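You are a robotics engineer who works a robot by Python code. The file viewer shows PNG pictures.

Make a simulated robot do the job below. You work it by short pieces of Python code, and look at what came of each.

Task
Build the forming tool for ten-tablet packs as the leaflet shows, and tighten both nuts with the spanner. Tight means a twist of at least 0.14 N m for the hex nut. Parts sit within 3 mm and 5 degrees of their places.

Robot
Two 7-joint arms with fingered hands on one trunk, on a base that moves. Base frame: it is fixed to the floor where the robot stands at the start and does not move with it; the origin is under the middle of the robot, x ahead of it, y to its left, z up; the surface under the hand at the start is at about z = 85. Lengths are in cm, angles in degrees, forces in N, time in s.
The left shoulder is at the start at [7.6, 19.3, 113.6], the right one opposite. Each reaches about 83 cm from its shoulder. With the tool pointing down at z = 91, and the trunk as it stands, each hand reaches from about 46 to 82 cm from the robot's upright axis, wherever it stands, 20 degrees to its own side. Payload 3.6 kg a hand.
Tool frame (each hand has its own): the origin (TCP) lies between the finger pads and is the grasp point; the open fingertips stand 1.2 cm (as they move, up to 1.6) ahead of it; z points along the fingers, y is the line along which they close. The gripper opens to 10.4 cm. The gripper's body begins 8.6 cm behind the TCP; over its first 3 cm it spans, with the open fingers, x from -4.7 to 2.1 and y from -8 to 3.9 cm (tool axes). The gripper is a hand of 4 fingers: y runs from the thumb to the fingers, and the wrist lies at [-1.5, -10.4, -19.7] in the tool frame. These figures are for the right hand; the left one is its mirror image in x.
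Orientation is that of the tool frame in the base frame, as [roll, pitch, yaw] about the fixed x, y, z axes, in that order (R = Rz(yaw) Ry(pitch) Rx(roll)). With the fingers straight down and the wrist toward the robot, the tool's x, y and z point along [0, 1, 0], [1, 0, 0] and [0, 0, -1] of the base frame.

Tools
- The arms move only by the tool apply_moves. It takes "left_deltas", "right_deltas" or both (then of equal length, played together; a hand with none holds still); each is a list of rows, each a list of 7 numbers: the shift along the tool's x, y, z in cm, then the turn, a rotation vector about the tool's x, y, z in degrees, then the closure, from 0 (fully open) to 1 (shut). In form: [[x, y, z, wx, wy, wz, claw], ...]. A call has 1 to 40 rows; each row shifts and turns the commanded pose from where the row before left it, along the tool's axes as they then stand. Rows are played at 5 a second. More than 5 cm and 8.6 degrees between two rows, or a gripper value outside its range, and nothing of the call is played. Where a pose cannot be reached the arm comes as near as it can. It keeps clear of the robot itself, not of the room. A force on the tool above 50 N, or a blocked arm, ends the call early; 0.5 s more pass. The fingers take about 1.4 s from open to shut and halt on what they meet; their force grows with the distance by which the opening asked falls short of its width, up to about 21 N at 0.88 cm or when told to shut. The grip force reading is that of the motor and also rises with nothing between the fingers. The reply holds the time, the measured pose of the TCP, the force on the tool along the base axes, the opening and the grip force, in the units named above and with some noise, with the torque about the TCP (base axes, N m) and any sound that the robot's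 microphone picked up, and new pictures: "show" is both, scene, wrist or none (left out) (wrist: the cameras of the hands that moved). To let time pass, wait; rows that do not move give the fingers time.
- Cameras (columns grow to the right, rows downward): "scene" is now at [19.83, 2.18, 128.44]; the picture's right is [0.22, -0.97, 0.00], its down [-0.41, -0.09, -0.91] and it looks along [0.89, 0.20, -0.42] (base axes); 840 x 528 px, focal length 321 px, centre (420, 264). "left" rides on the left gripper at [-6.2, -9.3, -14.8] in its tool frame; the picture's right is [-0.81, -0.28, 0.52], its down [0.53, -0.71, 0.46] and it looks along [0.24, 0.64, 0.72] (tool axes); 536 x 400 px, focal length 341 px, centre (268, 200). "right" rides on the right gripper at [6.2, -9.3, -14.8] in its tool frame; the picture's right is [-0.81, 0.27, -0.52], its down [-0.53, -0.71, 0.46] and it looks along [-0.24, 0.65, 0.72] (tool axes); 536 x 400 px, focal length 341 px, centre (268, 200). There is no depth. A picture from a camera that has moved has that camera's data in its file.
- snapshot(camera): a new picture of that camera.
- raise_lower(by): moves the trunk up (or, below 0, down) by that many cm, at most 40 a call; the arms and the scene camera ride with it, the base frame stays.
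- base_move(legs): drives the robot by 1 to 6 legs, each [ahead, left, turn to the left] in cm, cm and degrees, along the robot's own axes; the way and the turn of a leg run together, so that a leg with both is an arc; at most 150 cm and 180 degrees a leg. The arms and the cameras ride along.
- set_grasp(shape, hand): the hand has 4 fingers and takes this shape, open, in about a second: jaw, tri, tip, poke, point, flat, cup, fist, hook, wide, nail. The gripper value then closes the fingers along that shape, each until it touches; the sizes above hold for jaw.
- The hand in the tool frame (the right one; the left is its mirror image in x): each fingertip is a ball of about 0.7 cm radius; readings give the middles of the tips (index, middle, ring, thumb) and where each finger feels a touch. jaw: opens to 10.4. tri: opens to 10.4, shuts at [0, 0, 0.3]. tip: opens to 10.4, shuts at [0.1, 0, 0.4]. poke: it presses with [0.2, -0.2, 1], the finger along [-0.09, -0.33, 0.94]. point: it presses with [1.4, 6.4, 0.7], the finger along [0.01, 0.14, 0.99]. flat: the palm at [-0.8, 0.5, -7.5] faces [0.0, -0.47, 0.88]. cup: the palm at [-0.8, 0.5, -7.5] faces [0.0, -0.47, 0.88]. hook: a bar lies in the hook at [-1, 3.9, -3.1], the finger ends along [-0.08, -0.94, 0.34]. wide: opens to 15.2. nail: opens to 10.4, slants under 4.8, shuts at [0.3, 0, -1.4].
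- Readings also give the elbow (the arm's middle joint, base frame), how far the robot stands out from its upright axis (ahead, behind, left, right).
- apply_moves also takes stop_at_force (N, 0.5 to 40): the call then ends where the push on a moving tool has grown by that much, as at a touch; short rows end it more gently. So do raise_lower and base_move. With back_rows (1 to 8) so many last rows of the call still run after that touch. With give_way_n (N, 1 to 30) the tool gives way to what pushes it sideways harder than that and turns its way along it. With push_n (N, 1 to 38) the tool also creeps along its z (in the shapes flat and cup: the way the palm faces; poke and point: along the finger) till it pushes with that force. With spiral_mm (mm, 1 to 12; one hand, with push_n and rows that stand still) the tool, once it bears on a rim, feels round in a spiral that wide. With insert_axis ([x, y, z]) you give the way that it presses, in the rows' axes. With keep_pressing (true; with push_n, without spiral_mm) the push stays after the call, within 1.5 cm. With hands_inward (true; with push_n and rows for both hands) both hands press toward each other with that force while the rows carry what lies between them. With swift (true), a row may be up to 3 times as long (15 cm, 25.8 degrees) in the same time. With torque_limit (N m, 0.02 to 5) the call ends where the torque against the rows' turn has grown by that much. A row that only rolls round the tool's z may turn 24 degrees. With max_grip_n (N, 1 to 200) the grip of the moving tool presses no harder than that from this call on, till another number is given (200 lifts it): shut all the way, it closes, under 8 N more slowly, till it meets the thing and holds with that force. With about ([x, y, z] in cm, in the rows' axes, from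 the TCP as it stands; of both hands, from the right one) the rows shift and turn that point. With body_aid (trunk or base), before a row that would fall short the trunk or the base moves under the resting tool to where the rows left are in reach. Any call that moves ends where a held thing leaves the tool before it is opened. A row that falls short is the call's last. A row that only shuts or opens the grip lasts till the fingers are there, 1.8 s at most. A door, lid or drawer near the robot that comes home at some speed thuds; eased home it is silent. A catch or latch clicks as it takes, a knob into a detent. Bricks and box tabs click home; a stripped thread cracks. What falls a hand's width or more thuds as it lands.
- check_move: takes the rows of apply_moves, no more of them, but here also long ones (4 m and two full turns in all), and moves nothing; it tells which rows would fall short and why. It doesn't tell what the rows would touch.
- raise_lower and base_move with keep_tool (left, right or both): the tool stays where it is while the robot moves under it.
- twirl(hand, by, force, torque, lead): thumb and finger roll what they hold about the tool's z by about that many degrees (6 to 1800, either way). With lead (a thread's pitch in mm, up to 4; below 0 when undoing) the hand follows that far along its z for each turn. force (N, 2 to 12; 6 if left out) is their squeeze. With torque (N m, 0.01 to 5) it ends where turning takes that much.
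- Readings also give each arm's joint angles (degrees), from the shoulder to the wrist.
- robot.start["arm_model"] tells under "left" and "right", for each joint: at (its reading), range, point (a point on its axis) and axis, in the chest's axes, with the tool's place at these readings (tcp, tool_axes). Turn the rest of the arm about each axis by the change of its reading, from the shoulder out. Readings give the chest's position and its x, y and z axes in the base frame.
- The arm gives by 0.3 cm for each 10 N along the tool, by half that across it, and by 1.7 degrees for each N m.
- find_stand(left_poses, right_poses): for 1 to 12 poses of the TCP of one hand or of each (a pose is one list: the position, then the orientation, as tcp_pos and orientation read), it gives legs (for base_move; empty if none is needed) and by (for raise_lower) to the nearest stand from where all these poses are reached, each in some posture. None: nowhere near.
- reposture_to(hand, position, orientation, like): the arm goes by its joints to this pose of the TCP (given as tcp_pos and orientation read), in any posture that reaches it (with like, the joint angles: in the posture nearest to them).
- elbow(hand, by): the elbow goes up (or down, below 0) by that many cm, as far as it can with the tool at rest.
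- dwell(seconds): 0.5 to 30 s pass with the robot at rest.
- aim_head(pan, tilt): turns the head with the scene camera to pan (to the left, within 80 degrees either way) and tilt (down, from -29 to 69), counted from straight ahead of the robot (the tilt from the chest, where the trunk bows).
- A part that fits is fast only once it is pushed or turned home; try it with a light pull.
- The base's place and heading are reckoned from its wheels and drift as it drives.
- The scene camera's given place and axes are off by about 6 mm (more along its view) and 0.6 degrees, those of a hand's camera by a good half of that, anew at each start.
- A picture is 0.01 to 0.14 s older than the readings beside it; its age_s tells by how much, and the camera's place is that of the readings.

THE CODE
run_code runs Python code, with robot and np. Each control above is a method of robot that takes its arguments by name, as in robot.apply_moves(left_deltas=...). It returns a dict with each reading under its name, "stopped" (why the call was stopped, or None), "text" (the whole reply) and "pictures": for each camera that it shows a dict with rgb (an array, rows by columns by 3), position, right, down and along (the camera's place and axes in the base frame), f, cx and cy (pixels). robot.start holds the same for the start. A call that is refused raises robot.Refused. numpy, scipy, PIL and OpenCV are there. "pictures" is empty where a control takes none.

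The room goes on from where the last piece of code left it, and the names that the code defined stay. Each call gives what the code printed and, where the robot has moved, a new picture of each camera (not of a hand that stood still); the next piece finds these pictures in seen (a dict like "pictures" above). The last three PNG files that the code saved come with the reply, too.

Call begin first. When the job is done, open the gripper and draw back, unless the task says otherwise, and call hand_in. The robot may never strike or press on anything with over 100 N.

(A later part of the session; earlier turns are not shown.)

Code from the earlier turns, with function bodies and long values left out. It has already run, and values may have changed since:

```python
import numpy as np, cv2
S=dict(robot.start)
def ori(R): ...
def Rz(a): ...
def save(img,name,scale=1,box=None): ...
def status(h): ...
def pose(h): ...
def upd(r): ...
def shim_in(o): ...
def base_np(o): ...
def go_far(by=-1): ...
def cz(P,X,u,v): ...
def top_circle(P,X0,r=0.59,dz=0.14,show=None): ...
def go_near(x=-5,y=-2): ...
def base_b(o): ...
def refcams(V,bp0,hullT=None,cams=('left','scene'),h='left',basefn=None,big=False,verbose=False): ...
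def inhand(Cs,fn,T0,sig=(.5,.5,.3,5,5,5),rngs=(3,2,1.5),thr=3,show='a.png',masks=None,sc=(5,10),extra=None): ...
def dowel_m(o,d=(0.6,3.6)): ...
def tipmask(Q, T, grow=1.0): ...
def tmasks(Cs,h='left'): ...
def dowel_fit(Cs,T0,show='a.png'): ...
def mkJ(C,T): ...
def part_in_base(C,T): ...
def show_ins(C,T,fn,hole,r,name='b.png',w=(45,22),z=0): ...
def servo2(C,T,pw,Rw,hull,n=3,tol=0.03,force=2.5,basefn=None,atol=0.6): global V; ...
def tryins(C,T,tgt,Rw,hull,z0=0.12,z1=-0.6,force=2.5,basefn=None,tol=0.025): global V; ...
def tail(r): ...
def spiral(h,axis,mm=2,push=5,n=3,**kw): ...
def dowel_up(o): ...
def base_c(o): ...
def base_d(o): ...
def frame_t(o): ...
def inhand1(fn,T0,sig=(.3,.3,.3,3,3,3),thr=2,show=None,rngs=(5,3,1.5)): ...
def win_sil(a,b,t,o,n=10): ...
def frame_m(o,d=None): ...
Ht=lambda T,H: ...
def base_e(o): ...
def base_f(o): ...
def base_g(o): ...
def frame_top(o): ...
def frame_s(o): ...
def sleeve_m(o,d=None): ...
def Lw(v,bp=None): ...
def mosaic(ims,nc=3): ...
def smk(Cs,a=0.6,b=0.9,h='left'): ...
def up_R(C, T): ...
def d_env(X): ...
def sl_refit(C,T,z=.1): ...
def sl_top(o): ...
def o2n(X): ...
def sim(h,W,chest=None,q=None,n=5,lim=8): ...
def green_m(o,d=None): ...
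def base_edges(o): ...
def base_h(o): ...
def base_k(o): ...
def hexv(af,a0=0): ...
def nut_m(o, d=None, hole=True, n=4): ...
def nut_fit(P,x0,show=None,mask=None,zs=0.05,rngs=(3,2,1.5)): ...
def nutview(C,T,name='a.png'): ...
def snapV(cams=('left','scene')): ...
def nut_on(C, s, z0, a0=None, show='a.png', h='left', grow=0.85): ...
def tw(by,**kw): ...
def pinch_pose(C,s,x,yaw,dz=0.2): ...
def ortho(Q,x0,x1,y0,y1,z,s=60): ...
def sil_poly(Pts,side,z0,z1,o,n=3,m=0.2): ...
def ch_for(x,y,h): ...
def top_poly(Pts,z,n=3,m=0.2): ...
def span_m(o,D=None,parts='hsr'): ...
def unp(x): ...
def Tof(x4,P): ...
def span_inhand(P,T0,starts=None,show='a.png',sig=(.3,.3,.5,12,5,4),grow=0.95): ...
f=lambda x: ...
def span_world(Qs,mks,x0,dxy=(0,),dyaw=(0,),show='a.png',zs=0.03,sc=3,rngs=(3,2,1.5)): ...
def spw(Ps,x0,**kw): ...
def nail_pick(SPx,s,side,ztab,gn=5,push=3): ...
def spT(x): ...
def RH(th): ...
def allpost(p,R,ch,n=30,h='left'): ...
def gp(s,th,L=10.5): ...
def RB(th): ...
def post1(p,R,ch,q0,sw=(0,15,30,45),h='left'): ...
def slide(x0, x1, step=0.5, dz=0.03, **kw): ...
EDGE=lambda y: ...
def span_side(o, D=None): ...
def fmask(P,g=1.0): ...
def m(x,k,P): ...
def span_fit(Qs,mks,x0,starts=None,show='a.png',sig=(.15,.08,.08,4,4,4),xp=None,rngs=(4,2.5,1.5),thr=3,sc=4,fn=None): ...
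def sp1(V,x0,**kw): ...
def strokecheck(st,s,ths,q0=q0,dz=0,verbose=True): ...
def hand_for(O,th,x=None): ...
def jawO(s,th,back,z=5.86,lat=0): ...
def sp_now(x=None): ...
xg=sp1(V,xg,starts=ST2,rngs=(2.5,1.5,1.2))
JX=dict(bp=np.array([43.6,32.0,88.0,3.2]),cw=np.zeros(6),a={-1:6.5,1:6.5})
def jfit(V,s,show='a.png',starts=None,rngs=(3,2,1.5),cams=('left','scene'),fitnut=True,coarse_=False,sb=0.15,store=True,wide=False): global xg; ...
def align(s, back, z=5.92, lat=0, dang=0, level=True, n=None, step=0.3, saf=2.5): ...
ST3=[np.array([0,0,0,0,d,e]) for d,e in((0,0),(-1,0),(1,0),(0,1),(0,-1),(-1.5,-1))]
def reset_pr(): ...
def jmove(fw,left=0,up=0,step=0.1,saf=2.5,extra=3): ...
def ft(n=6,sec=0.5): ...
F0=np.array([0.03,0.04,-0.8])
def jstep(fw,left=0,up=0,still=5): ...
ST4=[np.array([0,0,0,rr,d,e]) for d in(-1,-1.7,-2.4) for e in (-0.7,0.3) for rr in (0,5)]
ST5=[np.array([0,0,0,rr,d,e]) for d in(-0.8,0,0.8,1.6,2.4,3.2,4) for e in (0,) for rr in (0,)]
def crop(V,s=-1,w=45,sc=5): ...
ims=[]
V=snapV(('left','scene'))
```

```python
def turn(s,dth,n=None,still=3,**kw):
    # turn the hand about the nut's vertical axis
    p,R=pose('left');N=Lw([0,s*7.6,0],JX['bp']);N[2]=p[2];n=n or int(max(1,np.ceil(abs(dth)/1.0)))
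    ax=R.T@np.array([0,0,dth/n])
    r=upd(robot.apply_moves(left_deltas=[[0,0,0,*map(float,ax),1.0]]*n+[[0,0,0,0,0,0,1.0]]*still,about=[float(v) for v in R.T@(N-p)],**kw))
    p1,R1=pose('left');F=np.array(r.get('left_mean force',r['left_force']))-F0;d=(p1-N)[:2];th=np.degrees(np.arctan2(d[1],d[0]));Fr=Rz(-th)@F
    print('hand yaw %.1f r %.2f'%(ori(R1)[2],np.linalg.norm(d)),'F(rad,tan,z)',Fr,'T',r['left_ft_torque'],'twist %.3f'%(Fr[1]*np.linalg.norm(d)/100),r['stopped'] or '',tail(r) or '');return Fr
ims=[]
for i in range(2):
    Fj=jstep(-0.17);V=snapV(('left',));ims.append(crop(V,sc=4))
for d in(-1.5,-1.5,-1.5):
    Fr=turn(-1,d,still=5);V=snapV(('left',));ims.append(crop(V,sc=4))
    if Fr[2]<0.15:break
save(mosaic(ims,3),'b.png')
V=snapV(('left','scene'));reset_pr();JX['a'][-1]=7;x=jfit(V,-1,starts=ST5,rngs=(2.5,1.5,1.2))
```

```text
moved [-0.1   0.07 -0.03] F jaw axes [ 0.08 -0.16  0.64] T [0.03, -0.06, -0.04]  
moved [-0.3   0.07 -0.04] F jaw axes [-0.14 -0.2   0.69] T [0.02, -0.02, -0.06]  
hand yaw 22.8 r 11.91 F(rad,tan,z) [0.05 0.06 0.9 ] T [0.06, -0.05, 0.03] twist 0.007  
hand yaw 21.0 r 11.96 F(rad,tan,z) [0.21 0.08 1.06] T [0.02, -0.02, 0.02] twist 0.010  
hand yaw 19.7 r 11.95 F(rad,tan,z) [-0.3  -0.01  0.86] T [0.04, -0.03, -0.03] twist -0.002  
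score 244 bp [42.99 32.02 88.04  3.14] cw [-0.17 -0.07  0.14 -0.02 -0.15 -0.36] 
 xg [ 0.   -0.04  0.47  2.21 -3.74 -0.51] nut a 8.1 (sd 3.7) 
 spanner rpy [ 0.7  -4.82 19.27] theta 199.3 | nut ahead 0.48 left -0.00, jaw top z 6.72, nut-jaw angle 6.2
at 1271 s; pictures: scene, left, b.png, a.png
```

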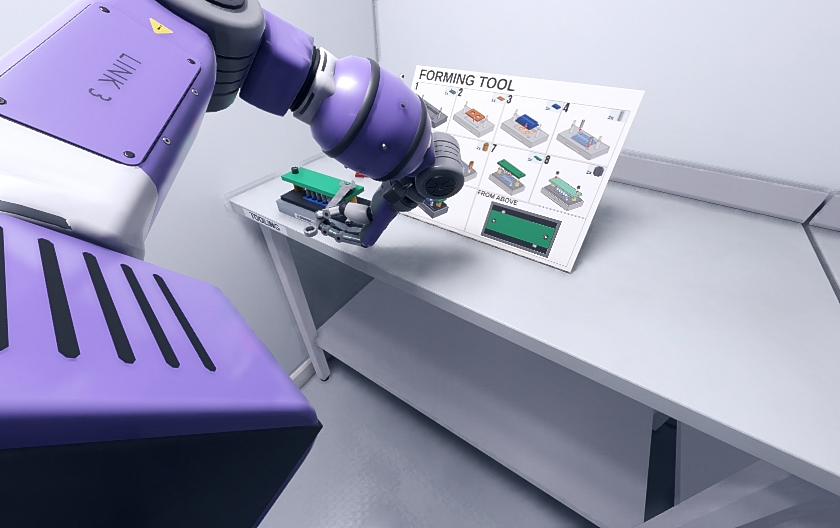

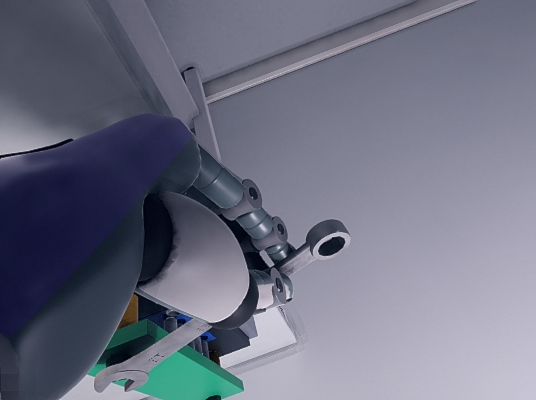

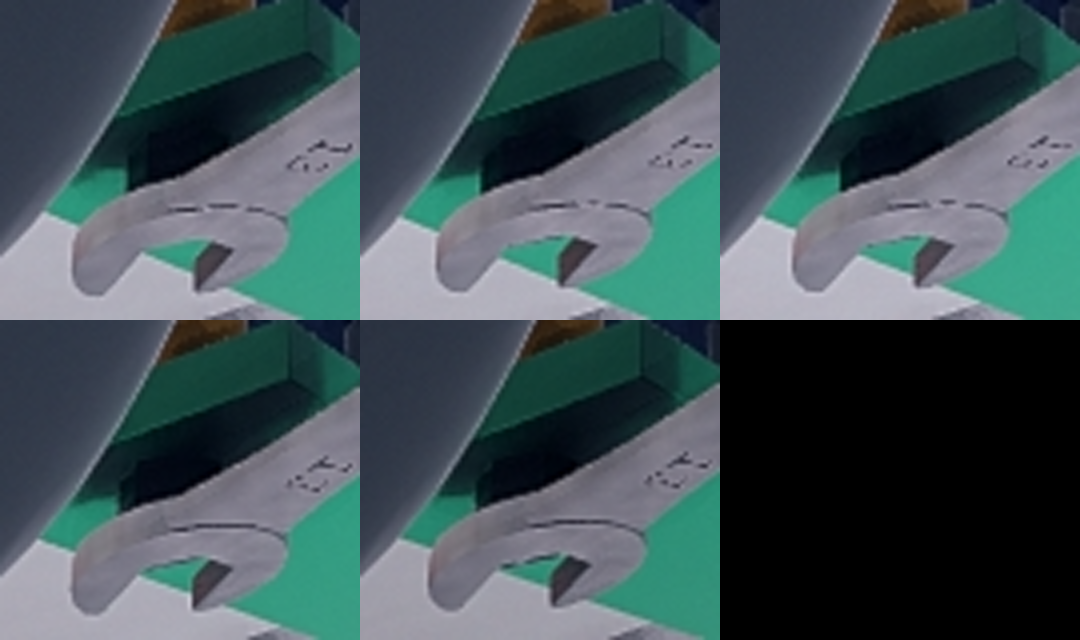

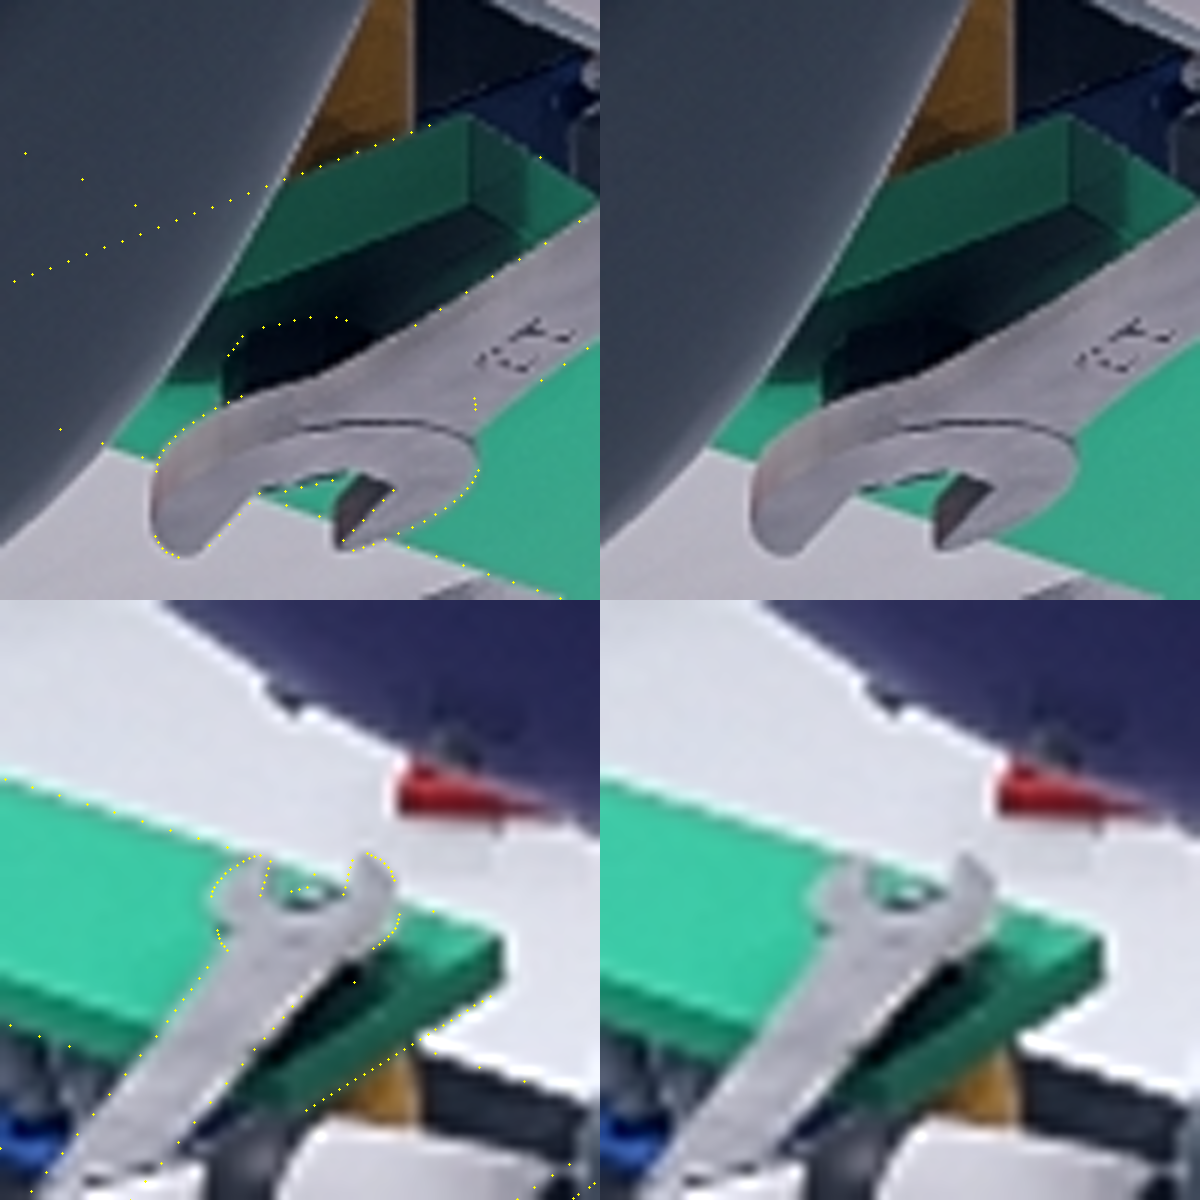

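```python
ims=[]
for d in(3,1.5,1.5,1.5,1.5,1.5):
    Fr=turn(-1,d,still=5);V=snapV(('left',));ims.append(crop(V,sc=4))
    if Fr[2]<0.2:break
save(mosaic(ims,3),'b.png');status('left')
V=snapV(('left','scene'));reset_pr();JX['a'][-1]=7;x=jfit(V,-1,starts=ST5,rngs=(2.5,1.5,1.2))
```

```text
hand yaw 22.4 r 11.90 F(rad,tan,z) [-0.32  0.16  0.64] T [-0.01, -0.04, -0.05] twist 0.019  
hand yaw 24.1 r 11.96 F(rad,tan,z) [ 0.18 -0.09  0.54] T [-0.02, -0.03, -0.02] twist -0.011  
hand yaw 25.5 r 11.94 F(rad,tan,z) [-0.01 -0.08  0.64] T [0.03, -0.06, 0.0] twist -0.010  
hand yaw 26.7 r 11.96 F(rad,tan,z) [ 0.21 -0.08  0.55] T [0.04, -0.03, 0.01] twist -0.009  
hand yaw 28.5 r 11.88 F(rad,tan,z) [0.05 0.29 1.01] T [0.03, -0.04, 0.01] twist 0.034  
hand yaw 30.0 r 11.94 F(rad,tan,z) [-0.14  0.07  0.36] T [0.0, -0.07, -0.05] twist 0.009  
  q [-29.7, 136.5, 27.9, 81.3, 94.8, -100.0, -27.2] elbow [21.25, 10.14, 119.64] {'leaf': (11.7, 'wrist'), 'lwall': (41.5, 'tip'), 'bwall': (48.1, 'wrist'), 'table': (2.9, 'hand3')}
score 261 bp [42.93 31.97 88.    3.18] cw [-0.19 -0.06  0.09 -0.11 -0.26 -0.41] 
 xg [-0.01 -0.04  0.45  2.37 -3.79  0.23] nut a 7.4 (sd 4.0) 
 spanner rpy [ 0.82 -4.75 30.37] theta 210.4 | nut ahead 0.41 left -0.11, jaw top z 6.70, nut-jaw angle -5.6
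at 1280 s; pictures: scene, left, b.png, a.png
```

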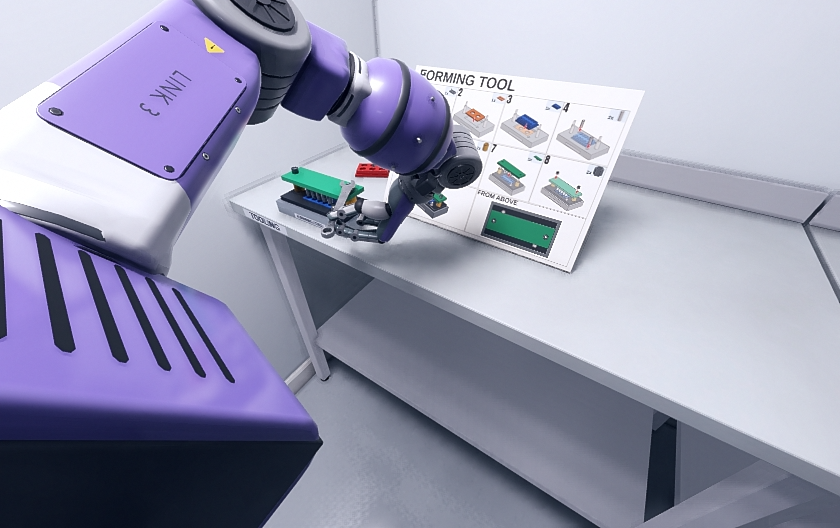

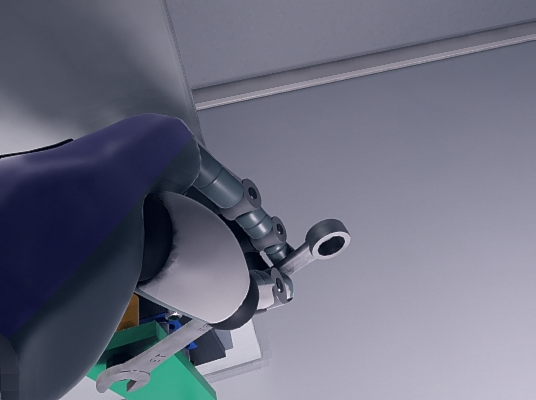

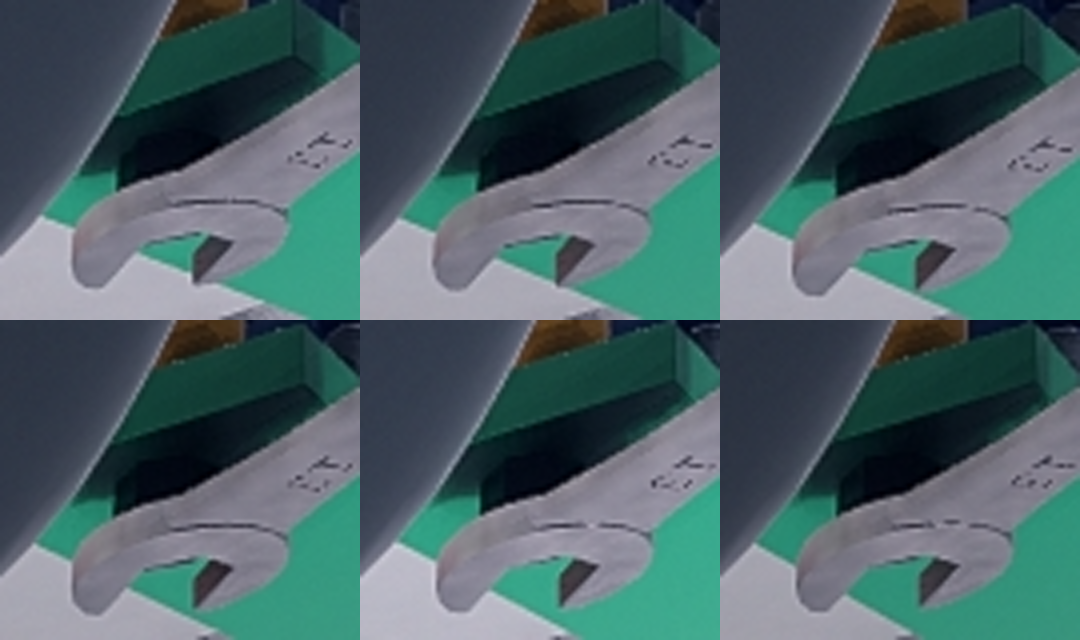

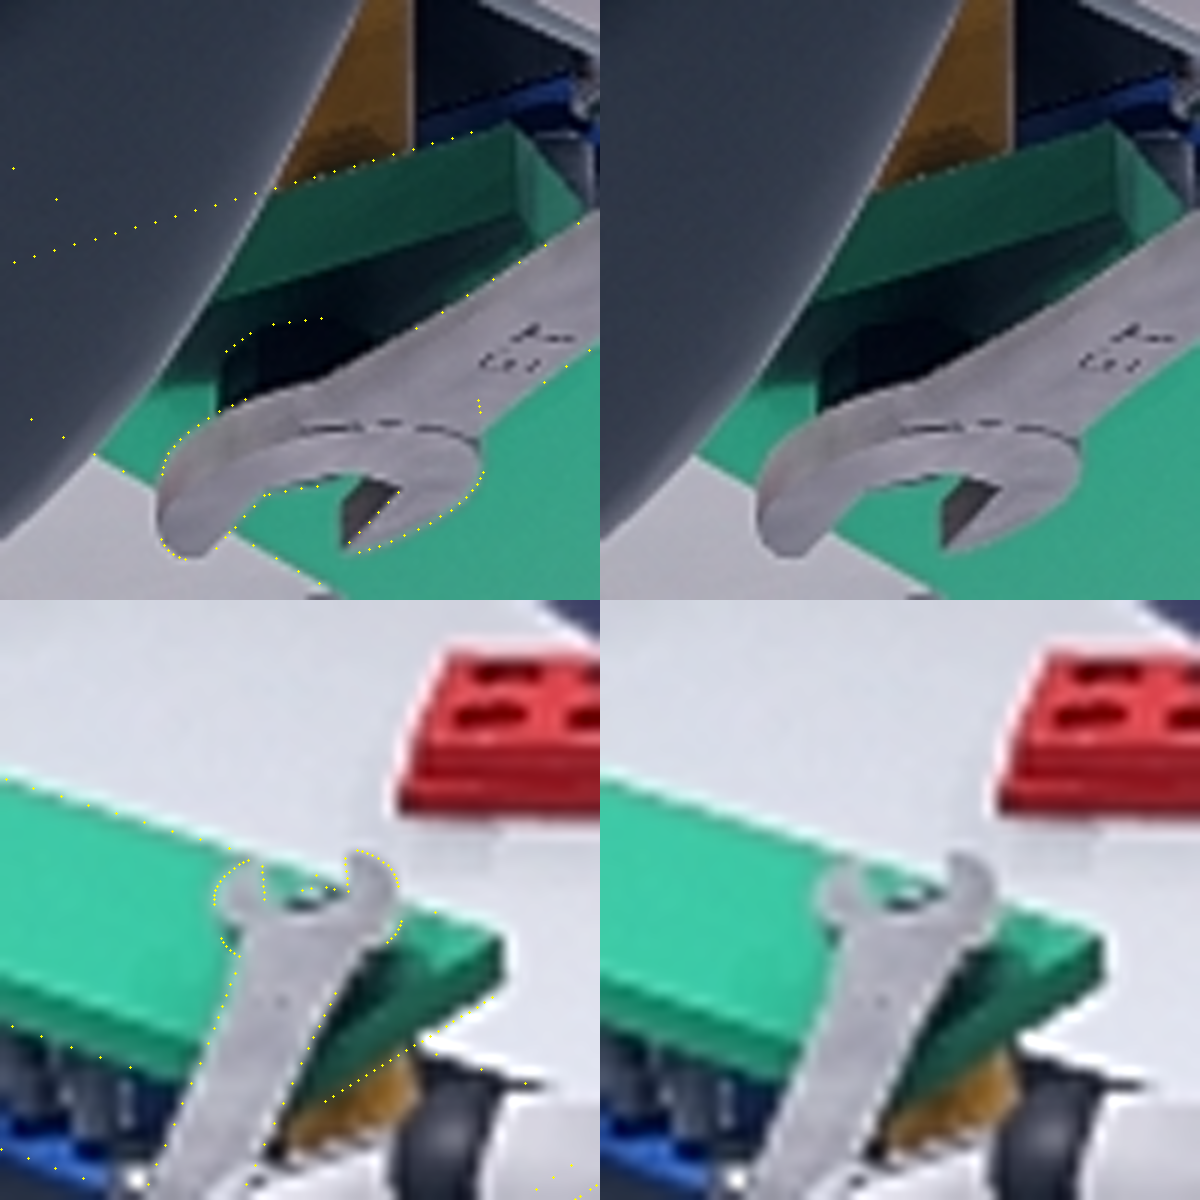

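```python
Fr=turn(-1,-6,still=3)
V=snapV(('left','scene'));reset_pr();JX['a'][-1]=7;x=jfit(V,-1,starts=ST5[:3],rngs=(2.5,1.5,1.2),show=None)
ims=[]
def sweep(lat,n,still=5):
    p,R=pose('left');d=Rz(JX['jd'])@np.array([0,lat,0])
    r=upd(robot.apply_moves(left_deltas=[[*map(float,R.T@d/n),0,0,0,1.0]]*n+[[0,0,0,0,0,0,1.0]]*still))
    Fj=Rz(-JX['jd'])@(np.array(r['left_mean force'])-F0);p1=pose('left')[0]
    print('moved',Rz(-JX['jd'])@(p1-JX['hand'][0]),'F jaw axes',Fj,'T',r['left_ft_torque'],r['stopped'] or '',tail(r) or '');return Fj
for lat in(0.12,0.12,-0.24,-0.12,-0.12):
    Fj=sweep(lat,int(abs(lat)/0.02));V=snapV(('left','scene'));ims.append(crop(V,sc=4));reset_pr();JX['a'][-1]=7;h0=JX['hand'];x=jfit(V,-1,starts=ST5,rngs=(2.5,1.5,1.2),show=None);JX['hand']=h0
    if JX['O'][2]-JX['bp'][2]<6.45:break
save(mosaic(ims,3),'b.png')
```

```text
hand yaw 24.4 r 11.87 F(rad,tan,z) [0.13 0.11 0.72] T [-0.02, -0.06, 0.0] twist 0.013  
score 252 bp [42.95 31.97 88.04  3.21] cw [-0.19 -0.09  0.14 -0.07 -0.23 -0.35] 
 xg [-0.01 -0.03  0.47  2.53 -3.99 -0.16] nut a 7.6 (sd 3.8) 
 spanner rpy [ 0.89 -5.31 24.36] theta 204.4 | nut ahead 0.44 left -0.07, jaw top z 6.69, nut-jaw angle 0.7
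moved [-0.01  0.08  0.08] F jaw axes [-0.06 -0.34  0.72] T [0.01, 0.0, 0.02]  
score 245 bp [42.99 31.97 88.    3.09] cw [-0.17 -0.12  0.11 -0.09 -0.18 -0.41] 
 xg [-0.01 -0.05  0.44  2.44 -3.49 -0.45] nut a 8.0 (sd 3.9) 
 spanner rpy [ 0.89 -4.75 23.94] theta 203.9 | nut ahead 0.48 left -0.04, jaw top z 6.72, nut-jaw angle 1.4
moved [-0.03  0.3   0.06] F jaw axes [-0.14  0.07  0.65] T [0.03, -0.03, -0.04]  
score 246 bp [42.98 31.96 88.04  3.27] cw [-0.16 -0.06  0.14 -0.17 -0.36 -0.41] 
 xg [-0.02 -0.04  0.45  2.4  -3.77 -1.44] nut a 6.3 (sd 3.9) 
 spanner rpy [ 0.92 -5.15 23.08] theta 203.1 | nut ahead 0.57 left -0.12, jaw top z 6.73, nut-jaw angle 0.7
moved [-0.13  0.   -0.03] F jaw axes [ 0.07 -0.1   0.59] T [0.0, -0.01, -0.02]  
score 254 bp [42.95 32.01 87.97  3.1 ] cw [-0.21 -0.08  0.08 -0.09 -0.2  -0.42] 
 xg [-0.02 -0.02  0.47  2.65 -3.9  -0.07] nut a 7.4 (sd 3.9) 
 spanner rpy [ 1.11 -5.14 24.39] theta 204.4 | nut ahead 0.58 left -0.04, jaw top z 6.70, nut-jaw angle 0.3
moved [-0.15 -0.03 -0.  ] F jaw axes [-0.04 -0.25  0.49] T [-0.01, 0.0, -0.02]  
score 253 bp [42.98 31.95 87.99  3.15] cw [-0.18 -0.12  0.1  -0.13 -0.22 -0.46] 
 xg [-0.02 -0.03  0.45  2.59 -3.84  0.5 ] nut a 6.5 (sd 4.0) 
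 spanner rpy [ 1.11 -5.15 24.47] theta 204.5 | nut ahead 0.60 left -0.07, jaw top z 6.72, nut-jaw angle -0.6
moved [-0.06 -0.15 -0.03] F jaw axes [-0.31  0.04  0.37] T [0.01, -0.04, -0.02]  
score 224 bp [43.   31.91 87.96  3.22] cw [-0.14 -0.12  0.06 -0.21 -0.17 -0.44] 
 xg [ 0.03 -0.07  0.41  1.42  1.15  1.04] nut a 6.2 (sd 3.7) 
 spanner rpy [-0.25 -0.08 24.85] theta 204.9 | nut ahead 0.37 left -0.01, jaw top z 5.73, nut-jaw angle -1.2
at 1295 s; pictures: scene, left, b.png
```

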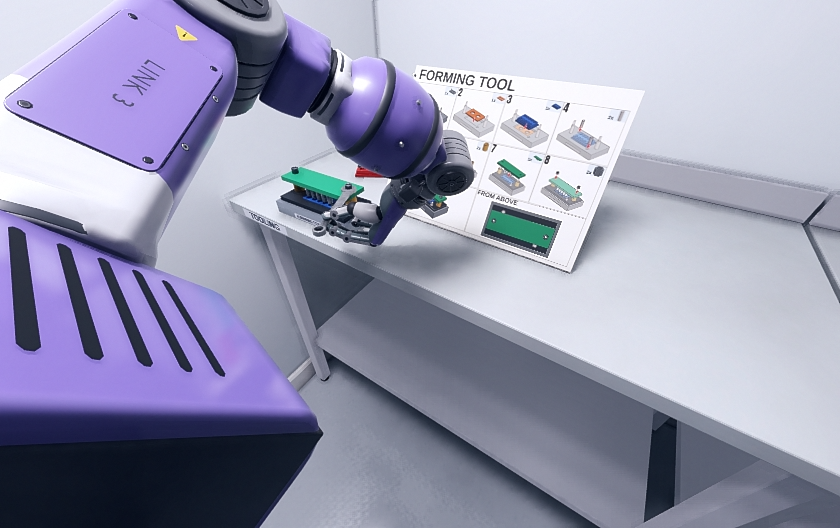

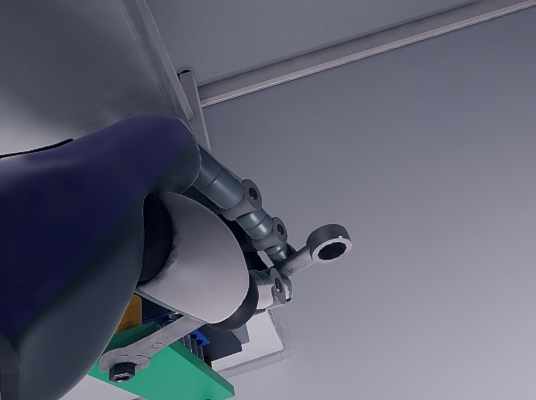

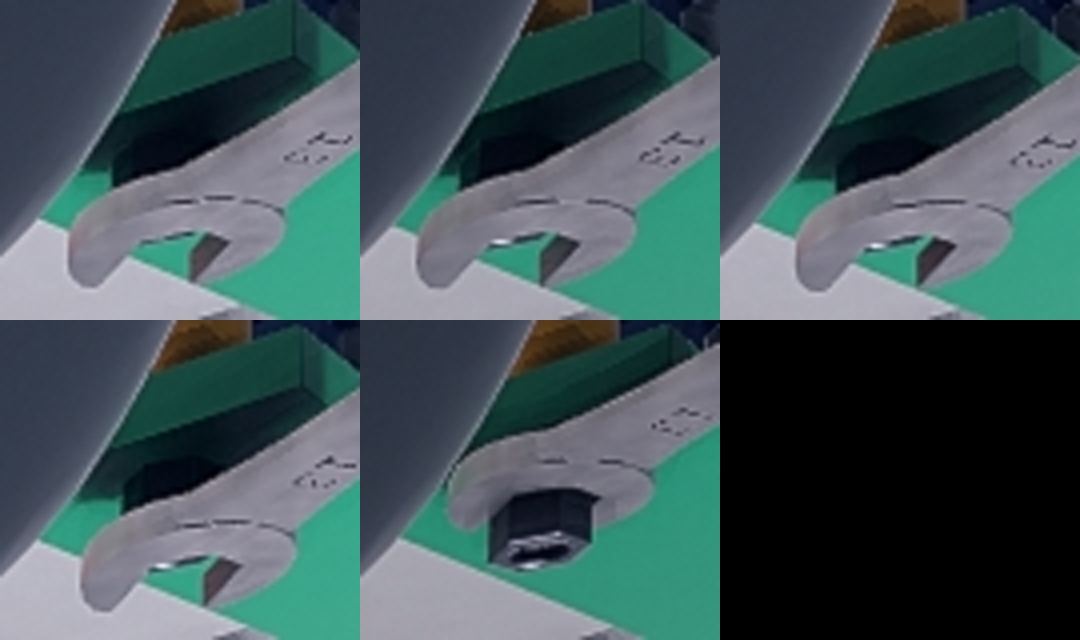

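```python
ims=[]
ST6=[np.array([0,0,0,0,d,e]) for d,e in((0,0),(-0.8,0),(0.8,0),(0,0.8),(0,-0.8),(-1.6,0),(1.6,0),(0,1.6),(0,-1.6))]
JX['hand']=pose('left')
for i in range(4):
    Fj=jstep(0.07,0.02,0.02);V=snapV(('left',));ims.append(crop(V,sc=4))
    if Fj[0]<-1.2:break
save(mosaic(ims,3),'b.png')
V=snapV(('left','scene'));reset_pr();JX['a'][-1]=7;x=jfit(V,-1,starts=ST6,rngs=(2.5,1.5,1.2))
```

```text
moved [0. 0. 0.] F jaw axes [-0.88  0.34  0.34] T [-0.03, 0.01, -0.03]  
moved [ 0.09 -0.05  0.16] F jaw axes [-0.9   0.05  0.3 ] T [-0.02, 0.04, -0.01]  
moved [0.17 0.1  0.1 ] F jaw axes [-0.97  0.23  0.42] T [-0.01, 0.04, -0.02]  
moved [0.21 0.05 0.15] F jaw axes [-2.75  0.41 -0.01] T [-0.04, 0.05, -0.01]  
score 235 bp [43.04 31.83 88.07  3.  ] cw [-0.05 -0.13  0.12 -0.07 -0.17 -0.53] 
 xg [ 0.06 -0.03  0.43  1.89  1.94  0.74] nut a 7.1 (sd 3.7) 
 spanner rpy [ 0.28  0.68 24.48] theta 204.5 | nut ahead 0.11 left -0.07, jaw top z 5.60, nut-jaw angle -0.1
at 1300 s; pictures: scene, b.png, a.png
```

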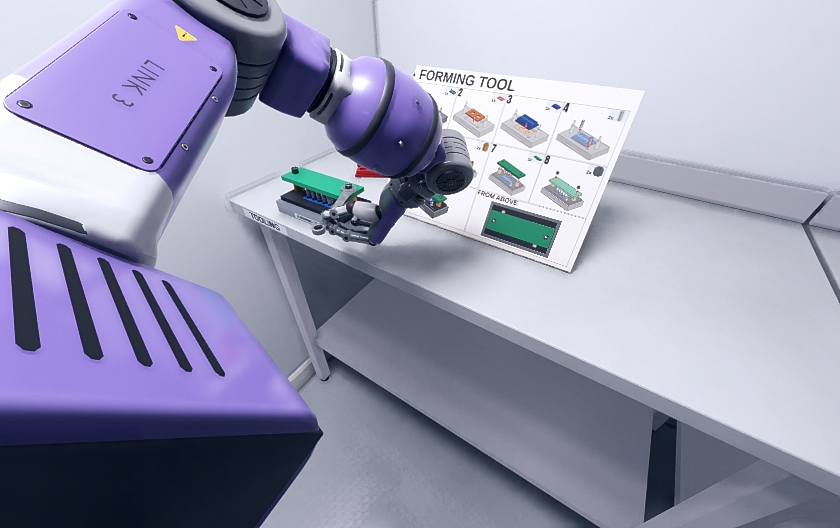

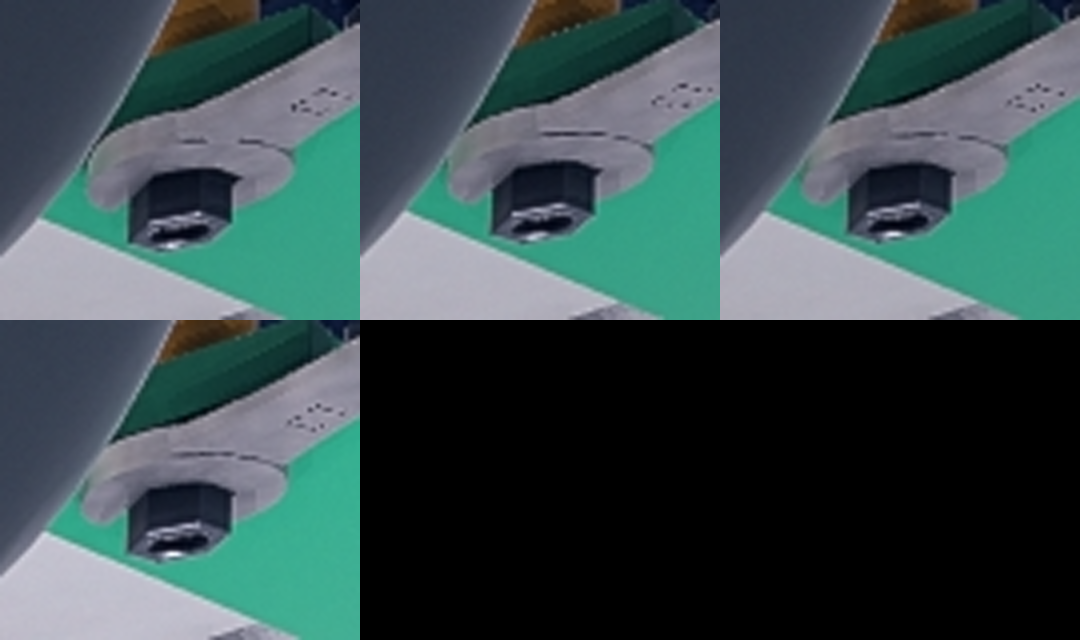

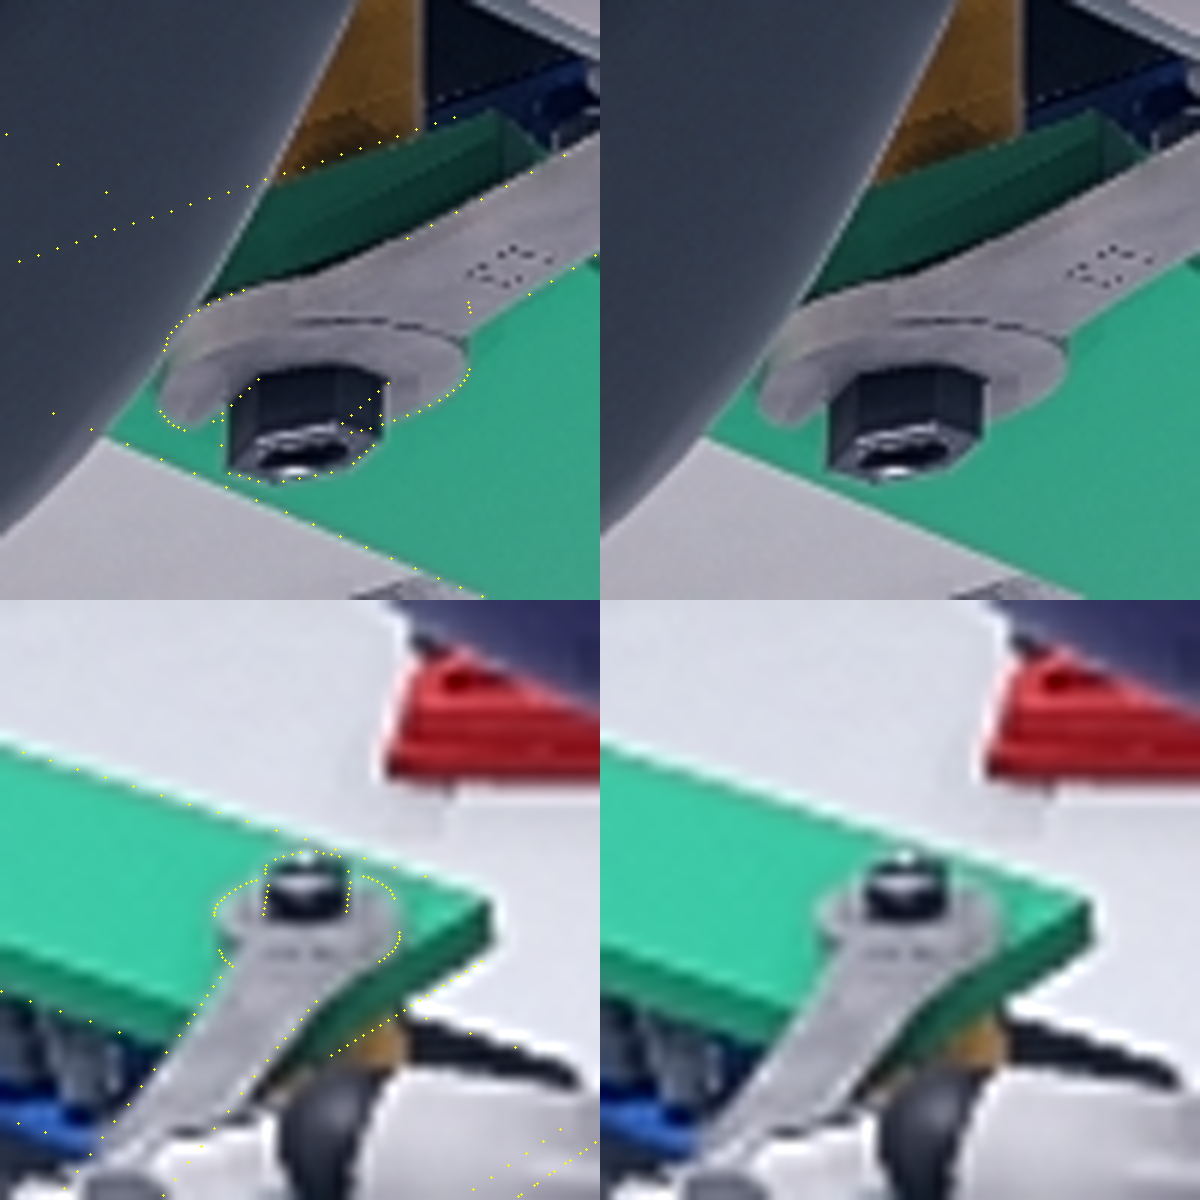

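```python
LOG=[]
def twist(s,n=4):
    F,T,sF,sT=ft(n);p,R=pose('left');N=Lw([0,s*7.6,0],JX['bp']);d=(p-N)/100;F=F-F0
    m=d[0]*F[1]-d[1]*F[0]+T[2];th=np.degrees(np.arctan2(d[1],d[0]));Fr=Rz(-th)@F
    print('   yaw %.1f  F(rad,tan,z)'%ori(R)[2],Fr,'Tz %.3f'%T[2],'TWIST %.3f +- %.3f'%(m,np.hypot(0.025/np.sqrt(n),0.115*0.2/np.sqrt(n))));LOG.append((s,ori(R)[2],m));return m,Fr
ims=[]
m,Fr=twist(-1)
for i in range(4):
    Fr=turn(-1,-2,still=2);m,Fr=twist(-1);V=snapV(('left',));ims.append(crop(V,sc=4))
    if m>0.2 or abs(Fr[0])>6:break
save(mosaic(ims,3),'b.png')
V=snapV(('left','scene'));reset_pr();JX['a'][-1]=0;x=jfit(V,-1,starts=ST6,rngs=(2.5,1.5,1.2))
```

```text
yaw 23.9  F(rad,tan,z) [2.94 0.14 0.17] Tz 0.007 TWIST 0.024 +- 0.017
hand yaw 22.2 r 11.70 F(rad,tan,z) [3.37 0.02 0.24] T [-0.03, 0.01, 0.01] twist 0.002  
   yaw 22.2  F(rad,tan,z) [3.56 0.22 0.  ] Tz 0.005 TWIST 0.030 +- 0.017
hand yaw 20.1 r 11.74 F(rad,tan,z) [1.53 0.48 0.19] T [-0.02, -0.01, 0.02] twist 0.057  
   yaw 20.1  F(rad,tan,z) [ 2.44  0.63 -0.05] Tz 0.010 TWIST 0.084 +- 0.017
hand yaw 17.9 r 11.78 F(rad,tan,z) [4.33 1.49 0.28] T [0.0, 0.02, 0.01] twist 0.175  
   yaw 17.9  F(rad,tan,z) [3.38 0.81 0.08] Tz 0.012 TWIST 0.108 +- 0.017
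hand yaw 16.1 r 11.75 F(rad,tan,z) [2.97 1.11 0.29] T [-0.02, 0.03, -0.01] twist 0.130  
   yaw 16.2  F(rad,tan,z) [2.87 1.04 0.12] Tz 0.030 TWIST 0.152 +- 0.017
score 212 bp [42.94 31.98 88.06  3.15] cw [-0.2  -0.09  0.15  0.03 -0.03 -0.36] 
 xg [ 0.06 -0.07  0.43 -0.1   2.46  0.76] nut a 0.5 (sd 3.7) 
 spanner rpy [-1.6   1.18 16.89] theta 196.9 | nut ahead 0.14 left -0.01, jaw top z 5.57, nut-jaw angle 1.0
at 1314 s; pictures: scene, left, b.png, a.png
```

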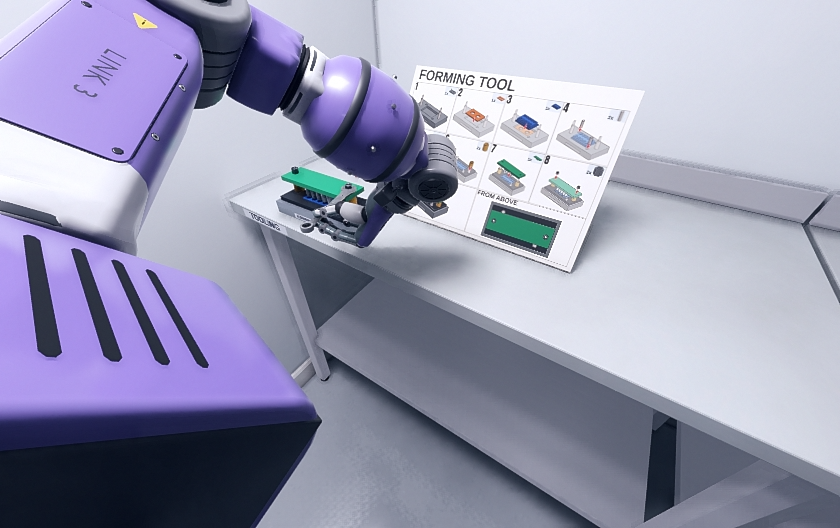

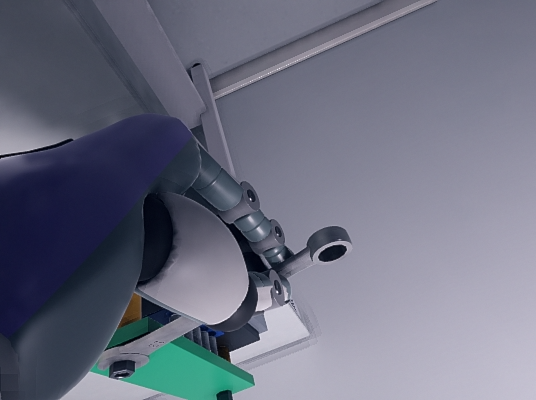

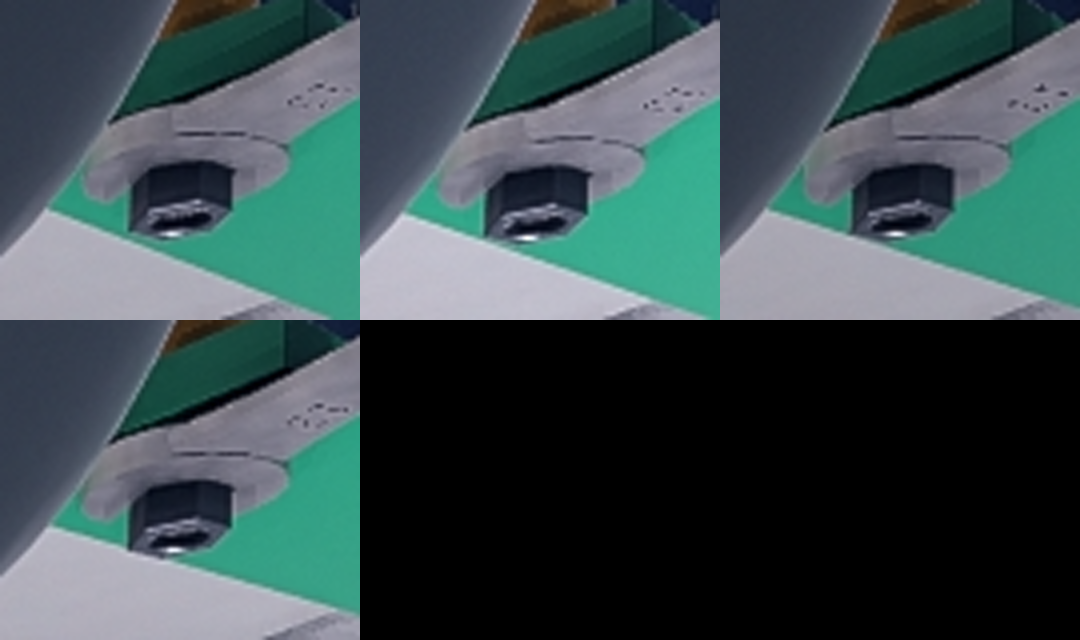

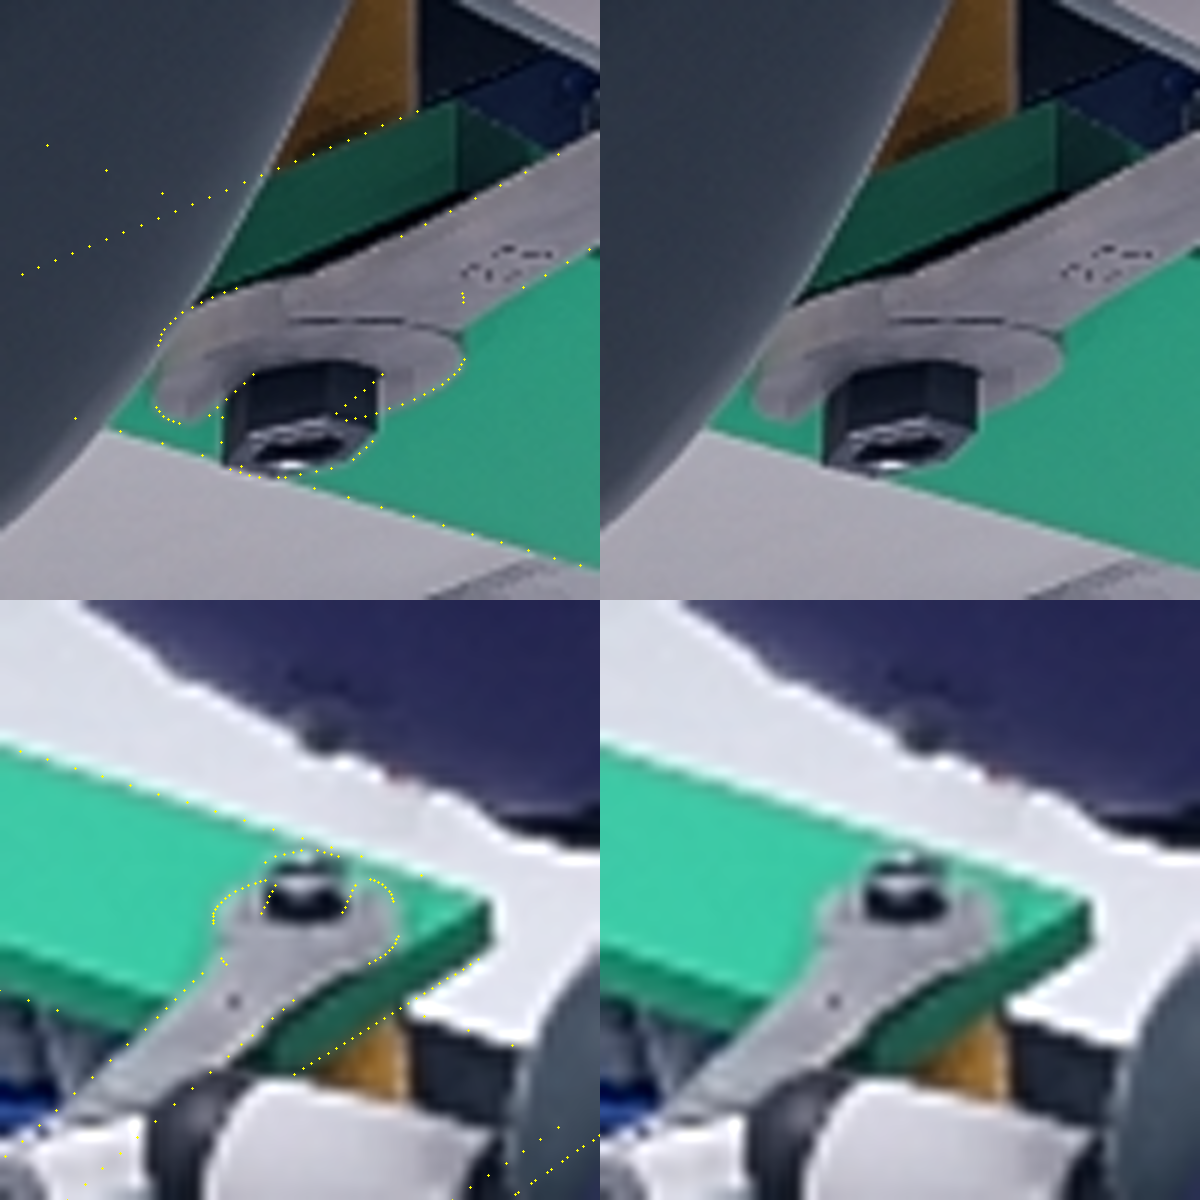

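```python
ims=[]
for i in range(6):
    Fr=turn(-1,-1.5,still=2);m,Fr=twist(-1);V=snapV(('left',));ims.append(crop(V,sc=4))
    if m>0.235 or abs(Fr[0])>6:break
m,Fr=twist(-1,8)
save(mosaic(ims,3),'b.png');print(S['left_fingertips'],S['left_touch'])
V=snapV(('left','scene'));reset_pr();JX['a'][-1]=-6;x=jfit(V,-1,starts=ST6,rngs=(2.5,1.5,1.2))
```

```text
hand yaw 14.5 r 11.73 F(rad,tan,z) [4.49 1.07 0.75] T [0.0, -0.04, 0.03] twist 0.125  
   yaw 14.5  F(rad,tan,z) [4.43 0.97 0.18] Tz 0.013 TWIST 0.127 +- 0.017
hand yaw 13.3 r 11.71 F(rad,tan,z) [2.7  1.07 0.29] T [0.02, 0.01, 0.02] twist 0.125  
   yaw 13.3  F(rad,tan,z) [2.51 0.94 0.01] Tz 0.007 TWIST 0.118 +- 0.017
hand yaw 11.5 r 11.69 F(rad,tan,z) [2.66 1.1  0.04] T [0.04, 0.02, 0.01] twist 0.129  
   yaw 11.4  F(rad,tan,z) [2.44 1.21 0.04] Tz -0.005 TWIST 0.137 +- 0.017
hand yaw 9.9 r 11.69 F(rad,tan,z) [2.56 1.02 0.48] T [-0.02, 0.0, 0.01] twist 0.119  
   yaw 9.9  F(rad,tan,z) [ 2.07  1.29 -0.11] Tz 0.010 TWIST 0.160 +- 0.017
hand yaw 8.6 r 11.70 F(rad,tan,z) [ 2.26  0.95 -0.26] T [-0.02, 0.01, -0.03] twist 0.111  
   yaw 8.7  F(rad,tan,z) [ 2.42  1.18 -0.23] Tz 0.015 TWIST 0.153 +- 0.017
hand yaw 7.0 r 11.68 F(rad,tan,z) [2.3  1.24 0.13] T [0.01, 0.01, 0.01] twist 0.145  
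   yaw 7.1  F(rad,tan,z) [2.41 1.26 0.36] Tz 0.018 TWIST 0.165 +- 0.017
   yaw 7.2  F(rad,tan,z) [ 2.93  1.16 -0.01] Tz 0.033 TWIST 0.168 +- 0.012
[[-0.93, 0.56, 0.39], [1.04, 0.52, 0.43], [2.45, -0.41, -6.62], [0.09, -0.91, 0.26]] [[-0.74, -0.01, 0.34], [0.97, 0.1, 0.4], None, [0.1, -0.44, 0.31]]
score 166 bp [42.9  32.   88.04  3.21] cw [-0.23 -0.04  0.15 -0.05 -0.13 -0.16] 
 xg [ 0.06 -0.08  0.44  0.42  2.36  0.78] nut a -5.4 (sd 3.3) 
 spanner rpy [-1.23  1.57  7.9 ] theta 187.9 | nut ahead 0.13 left 0.03, jaw top z 5.57, nut-jaw angle 4.1
at 1335 s; pictures: scene, left, b.png, a.png
```

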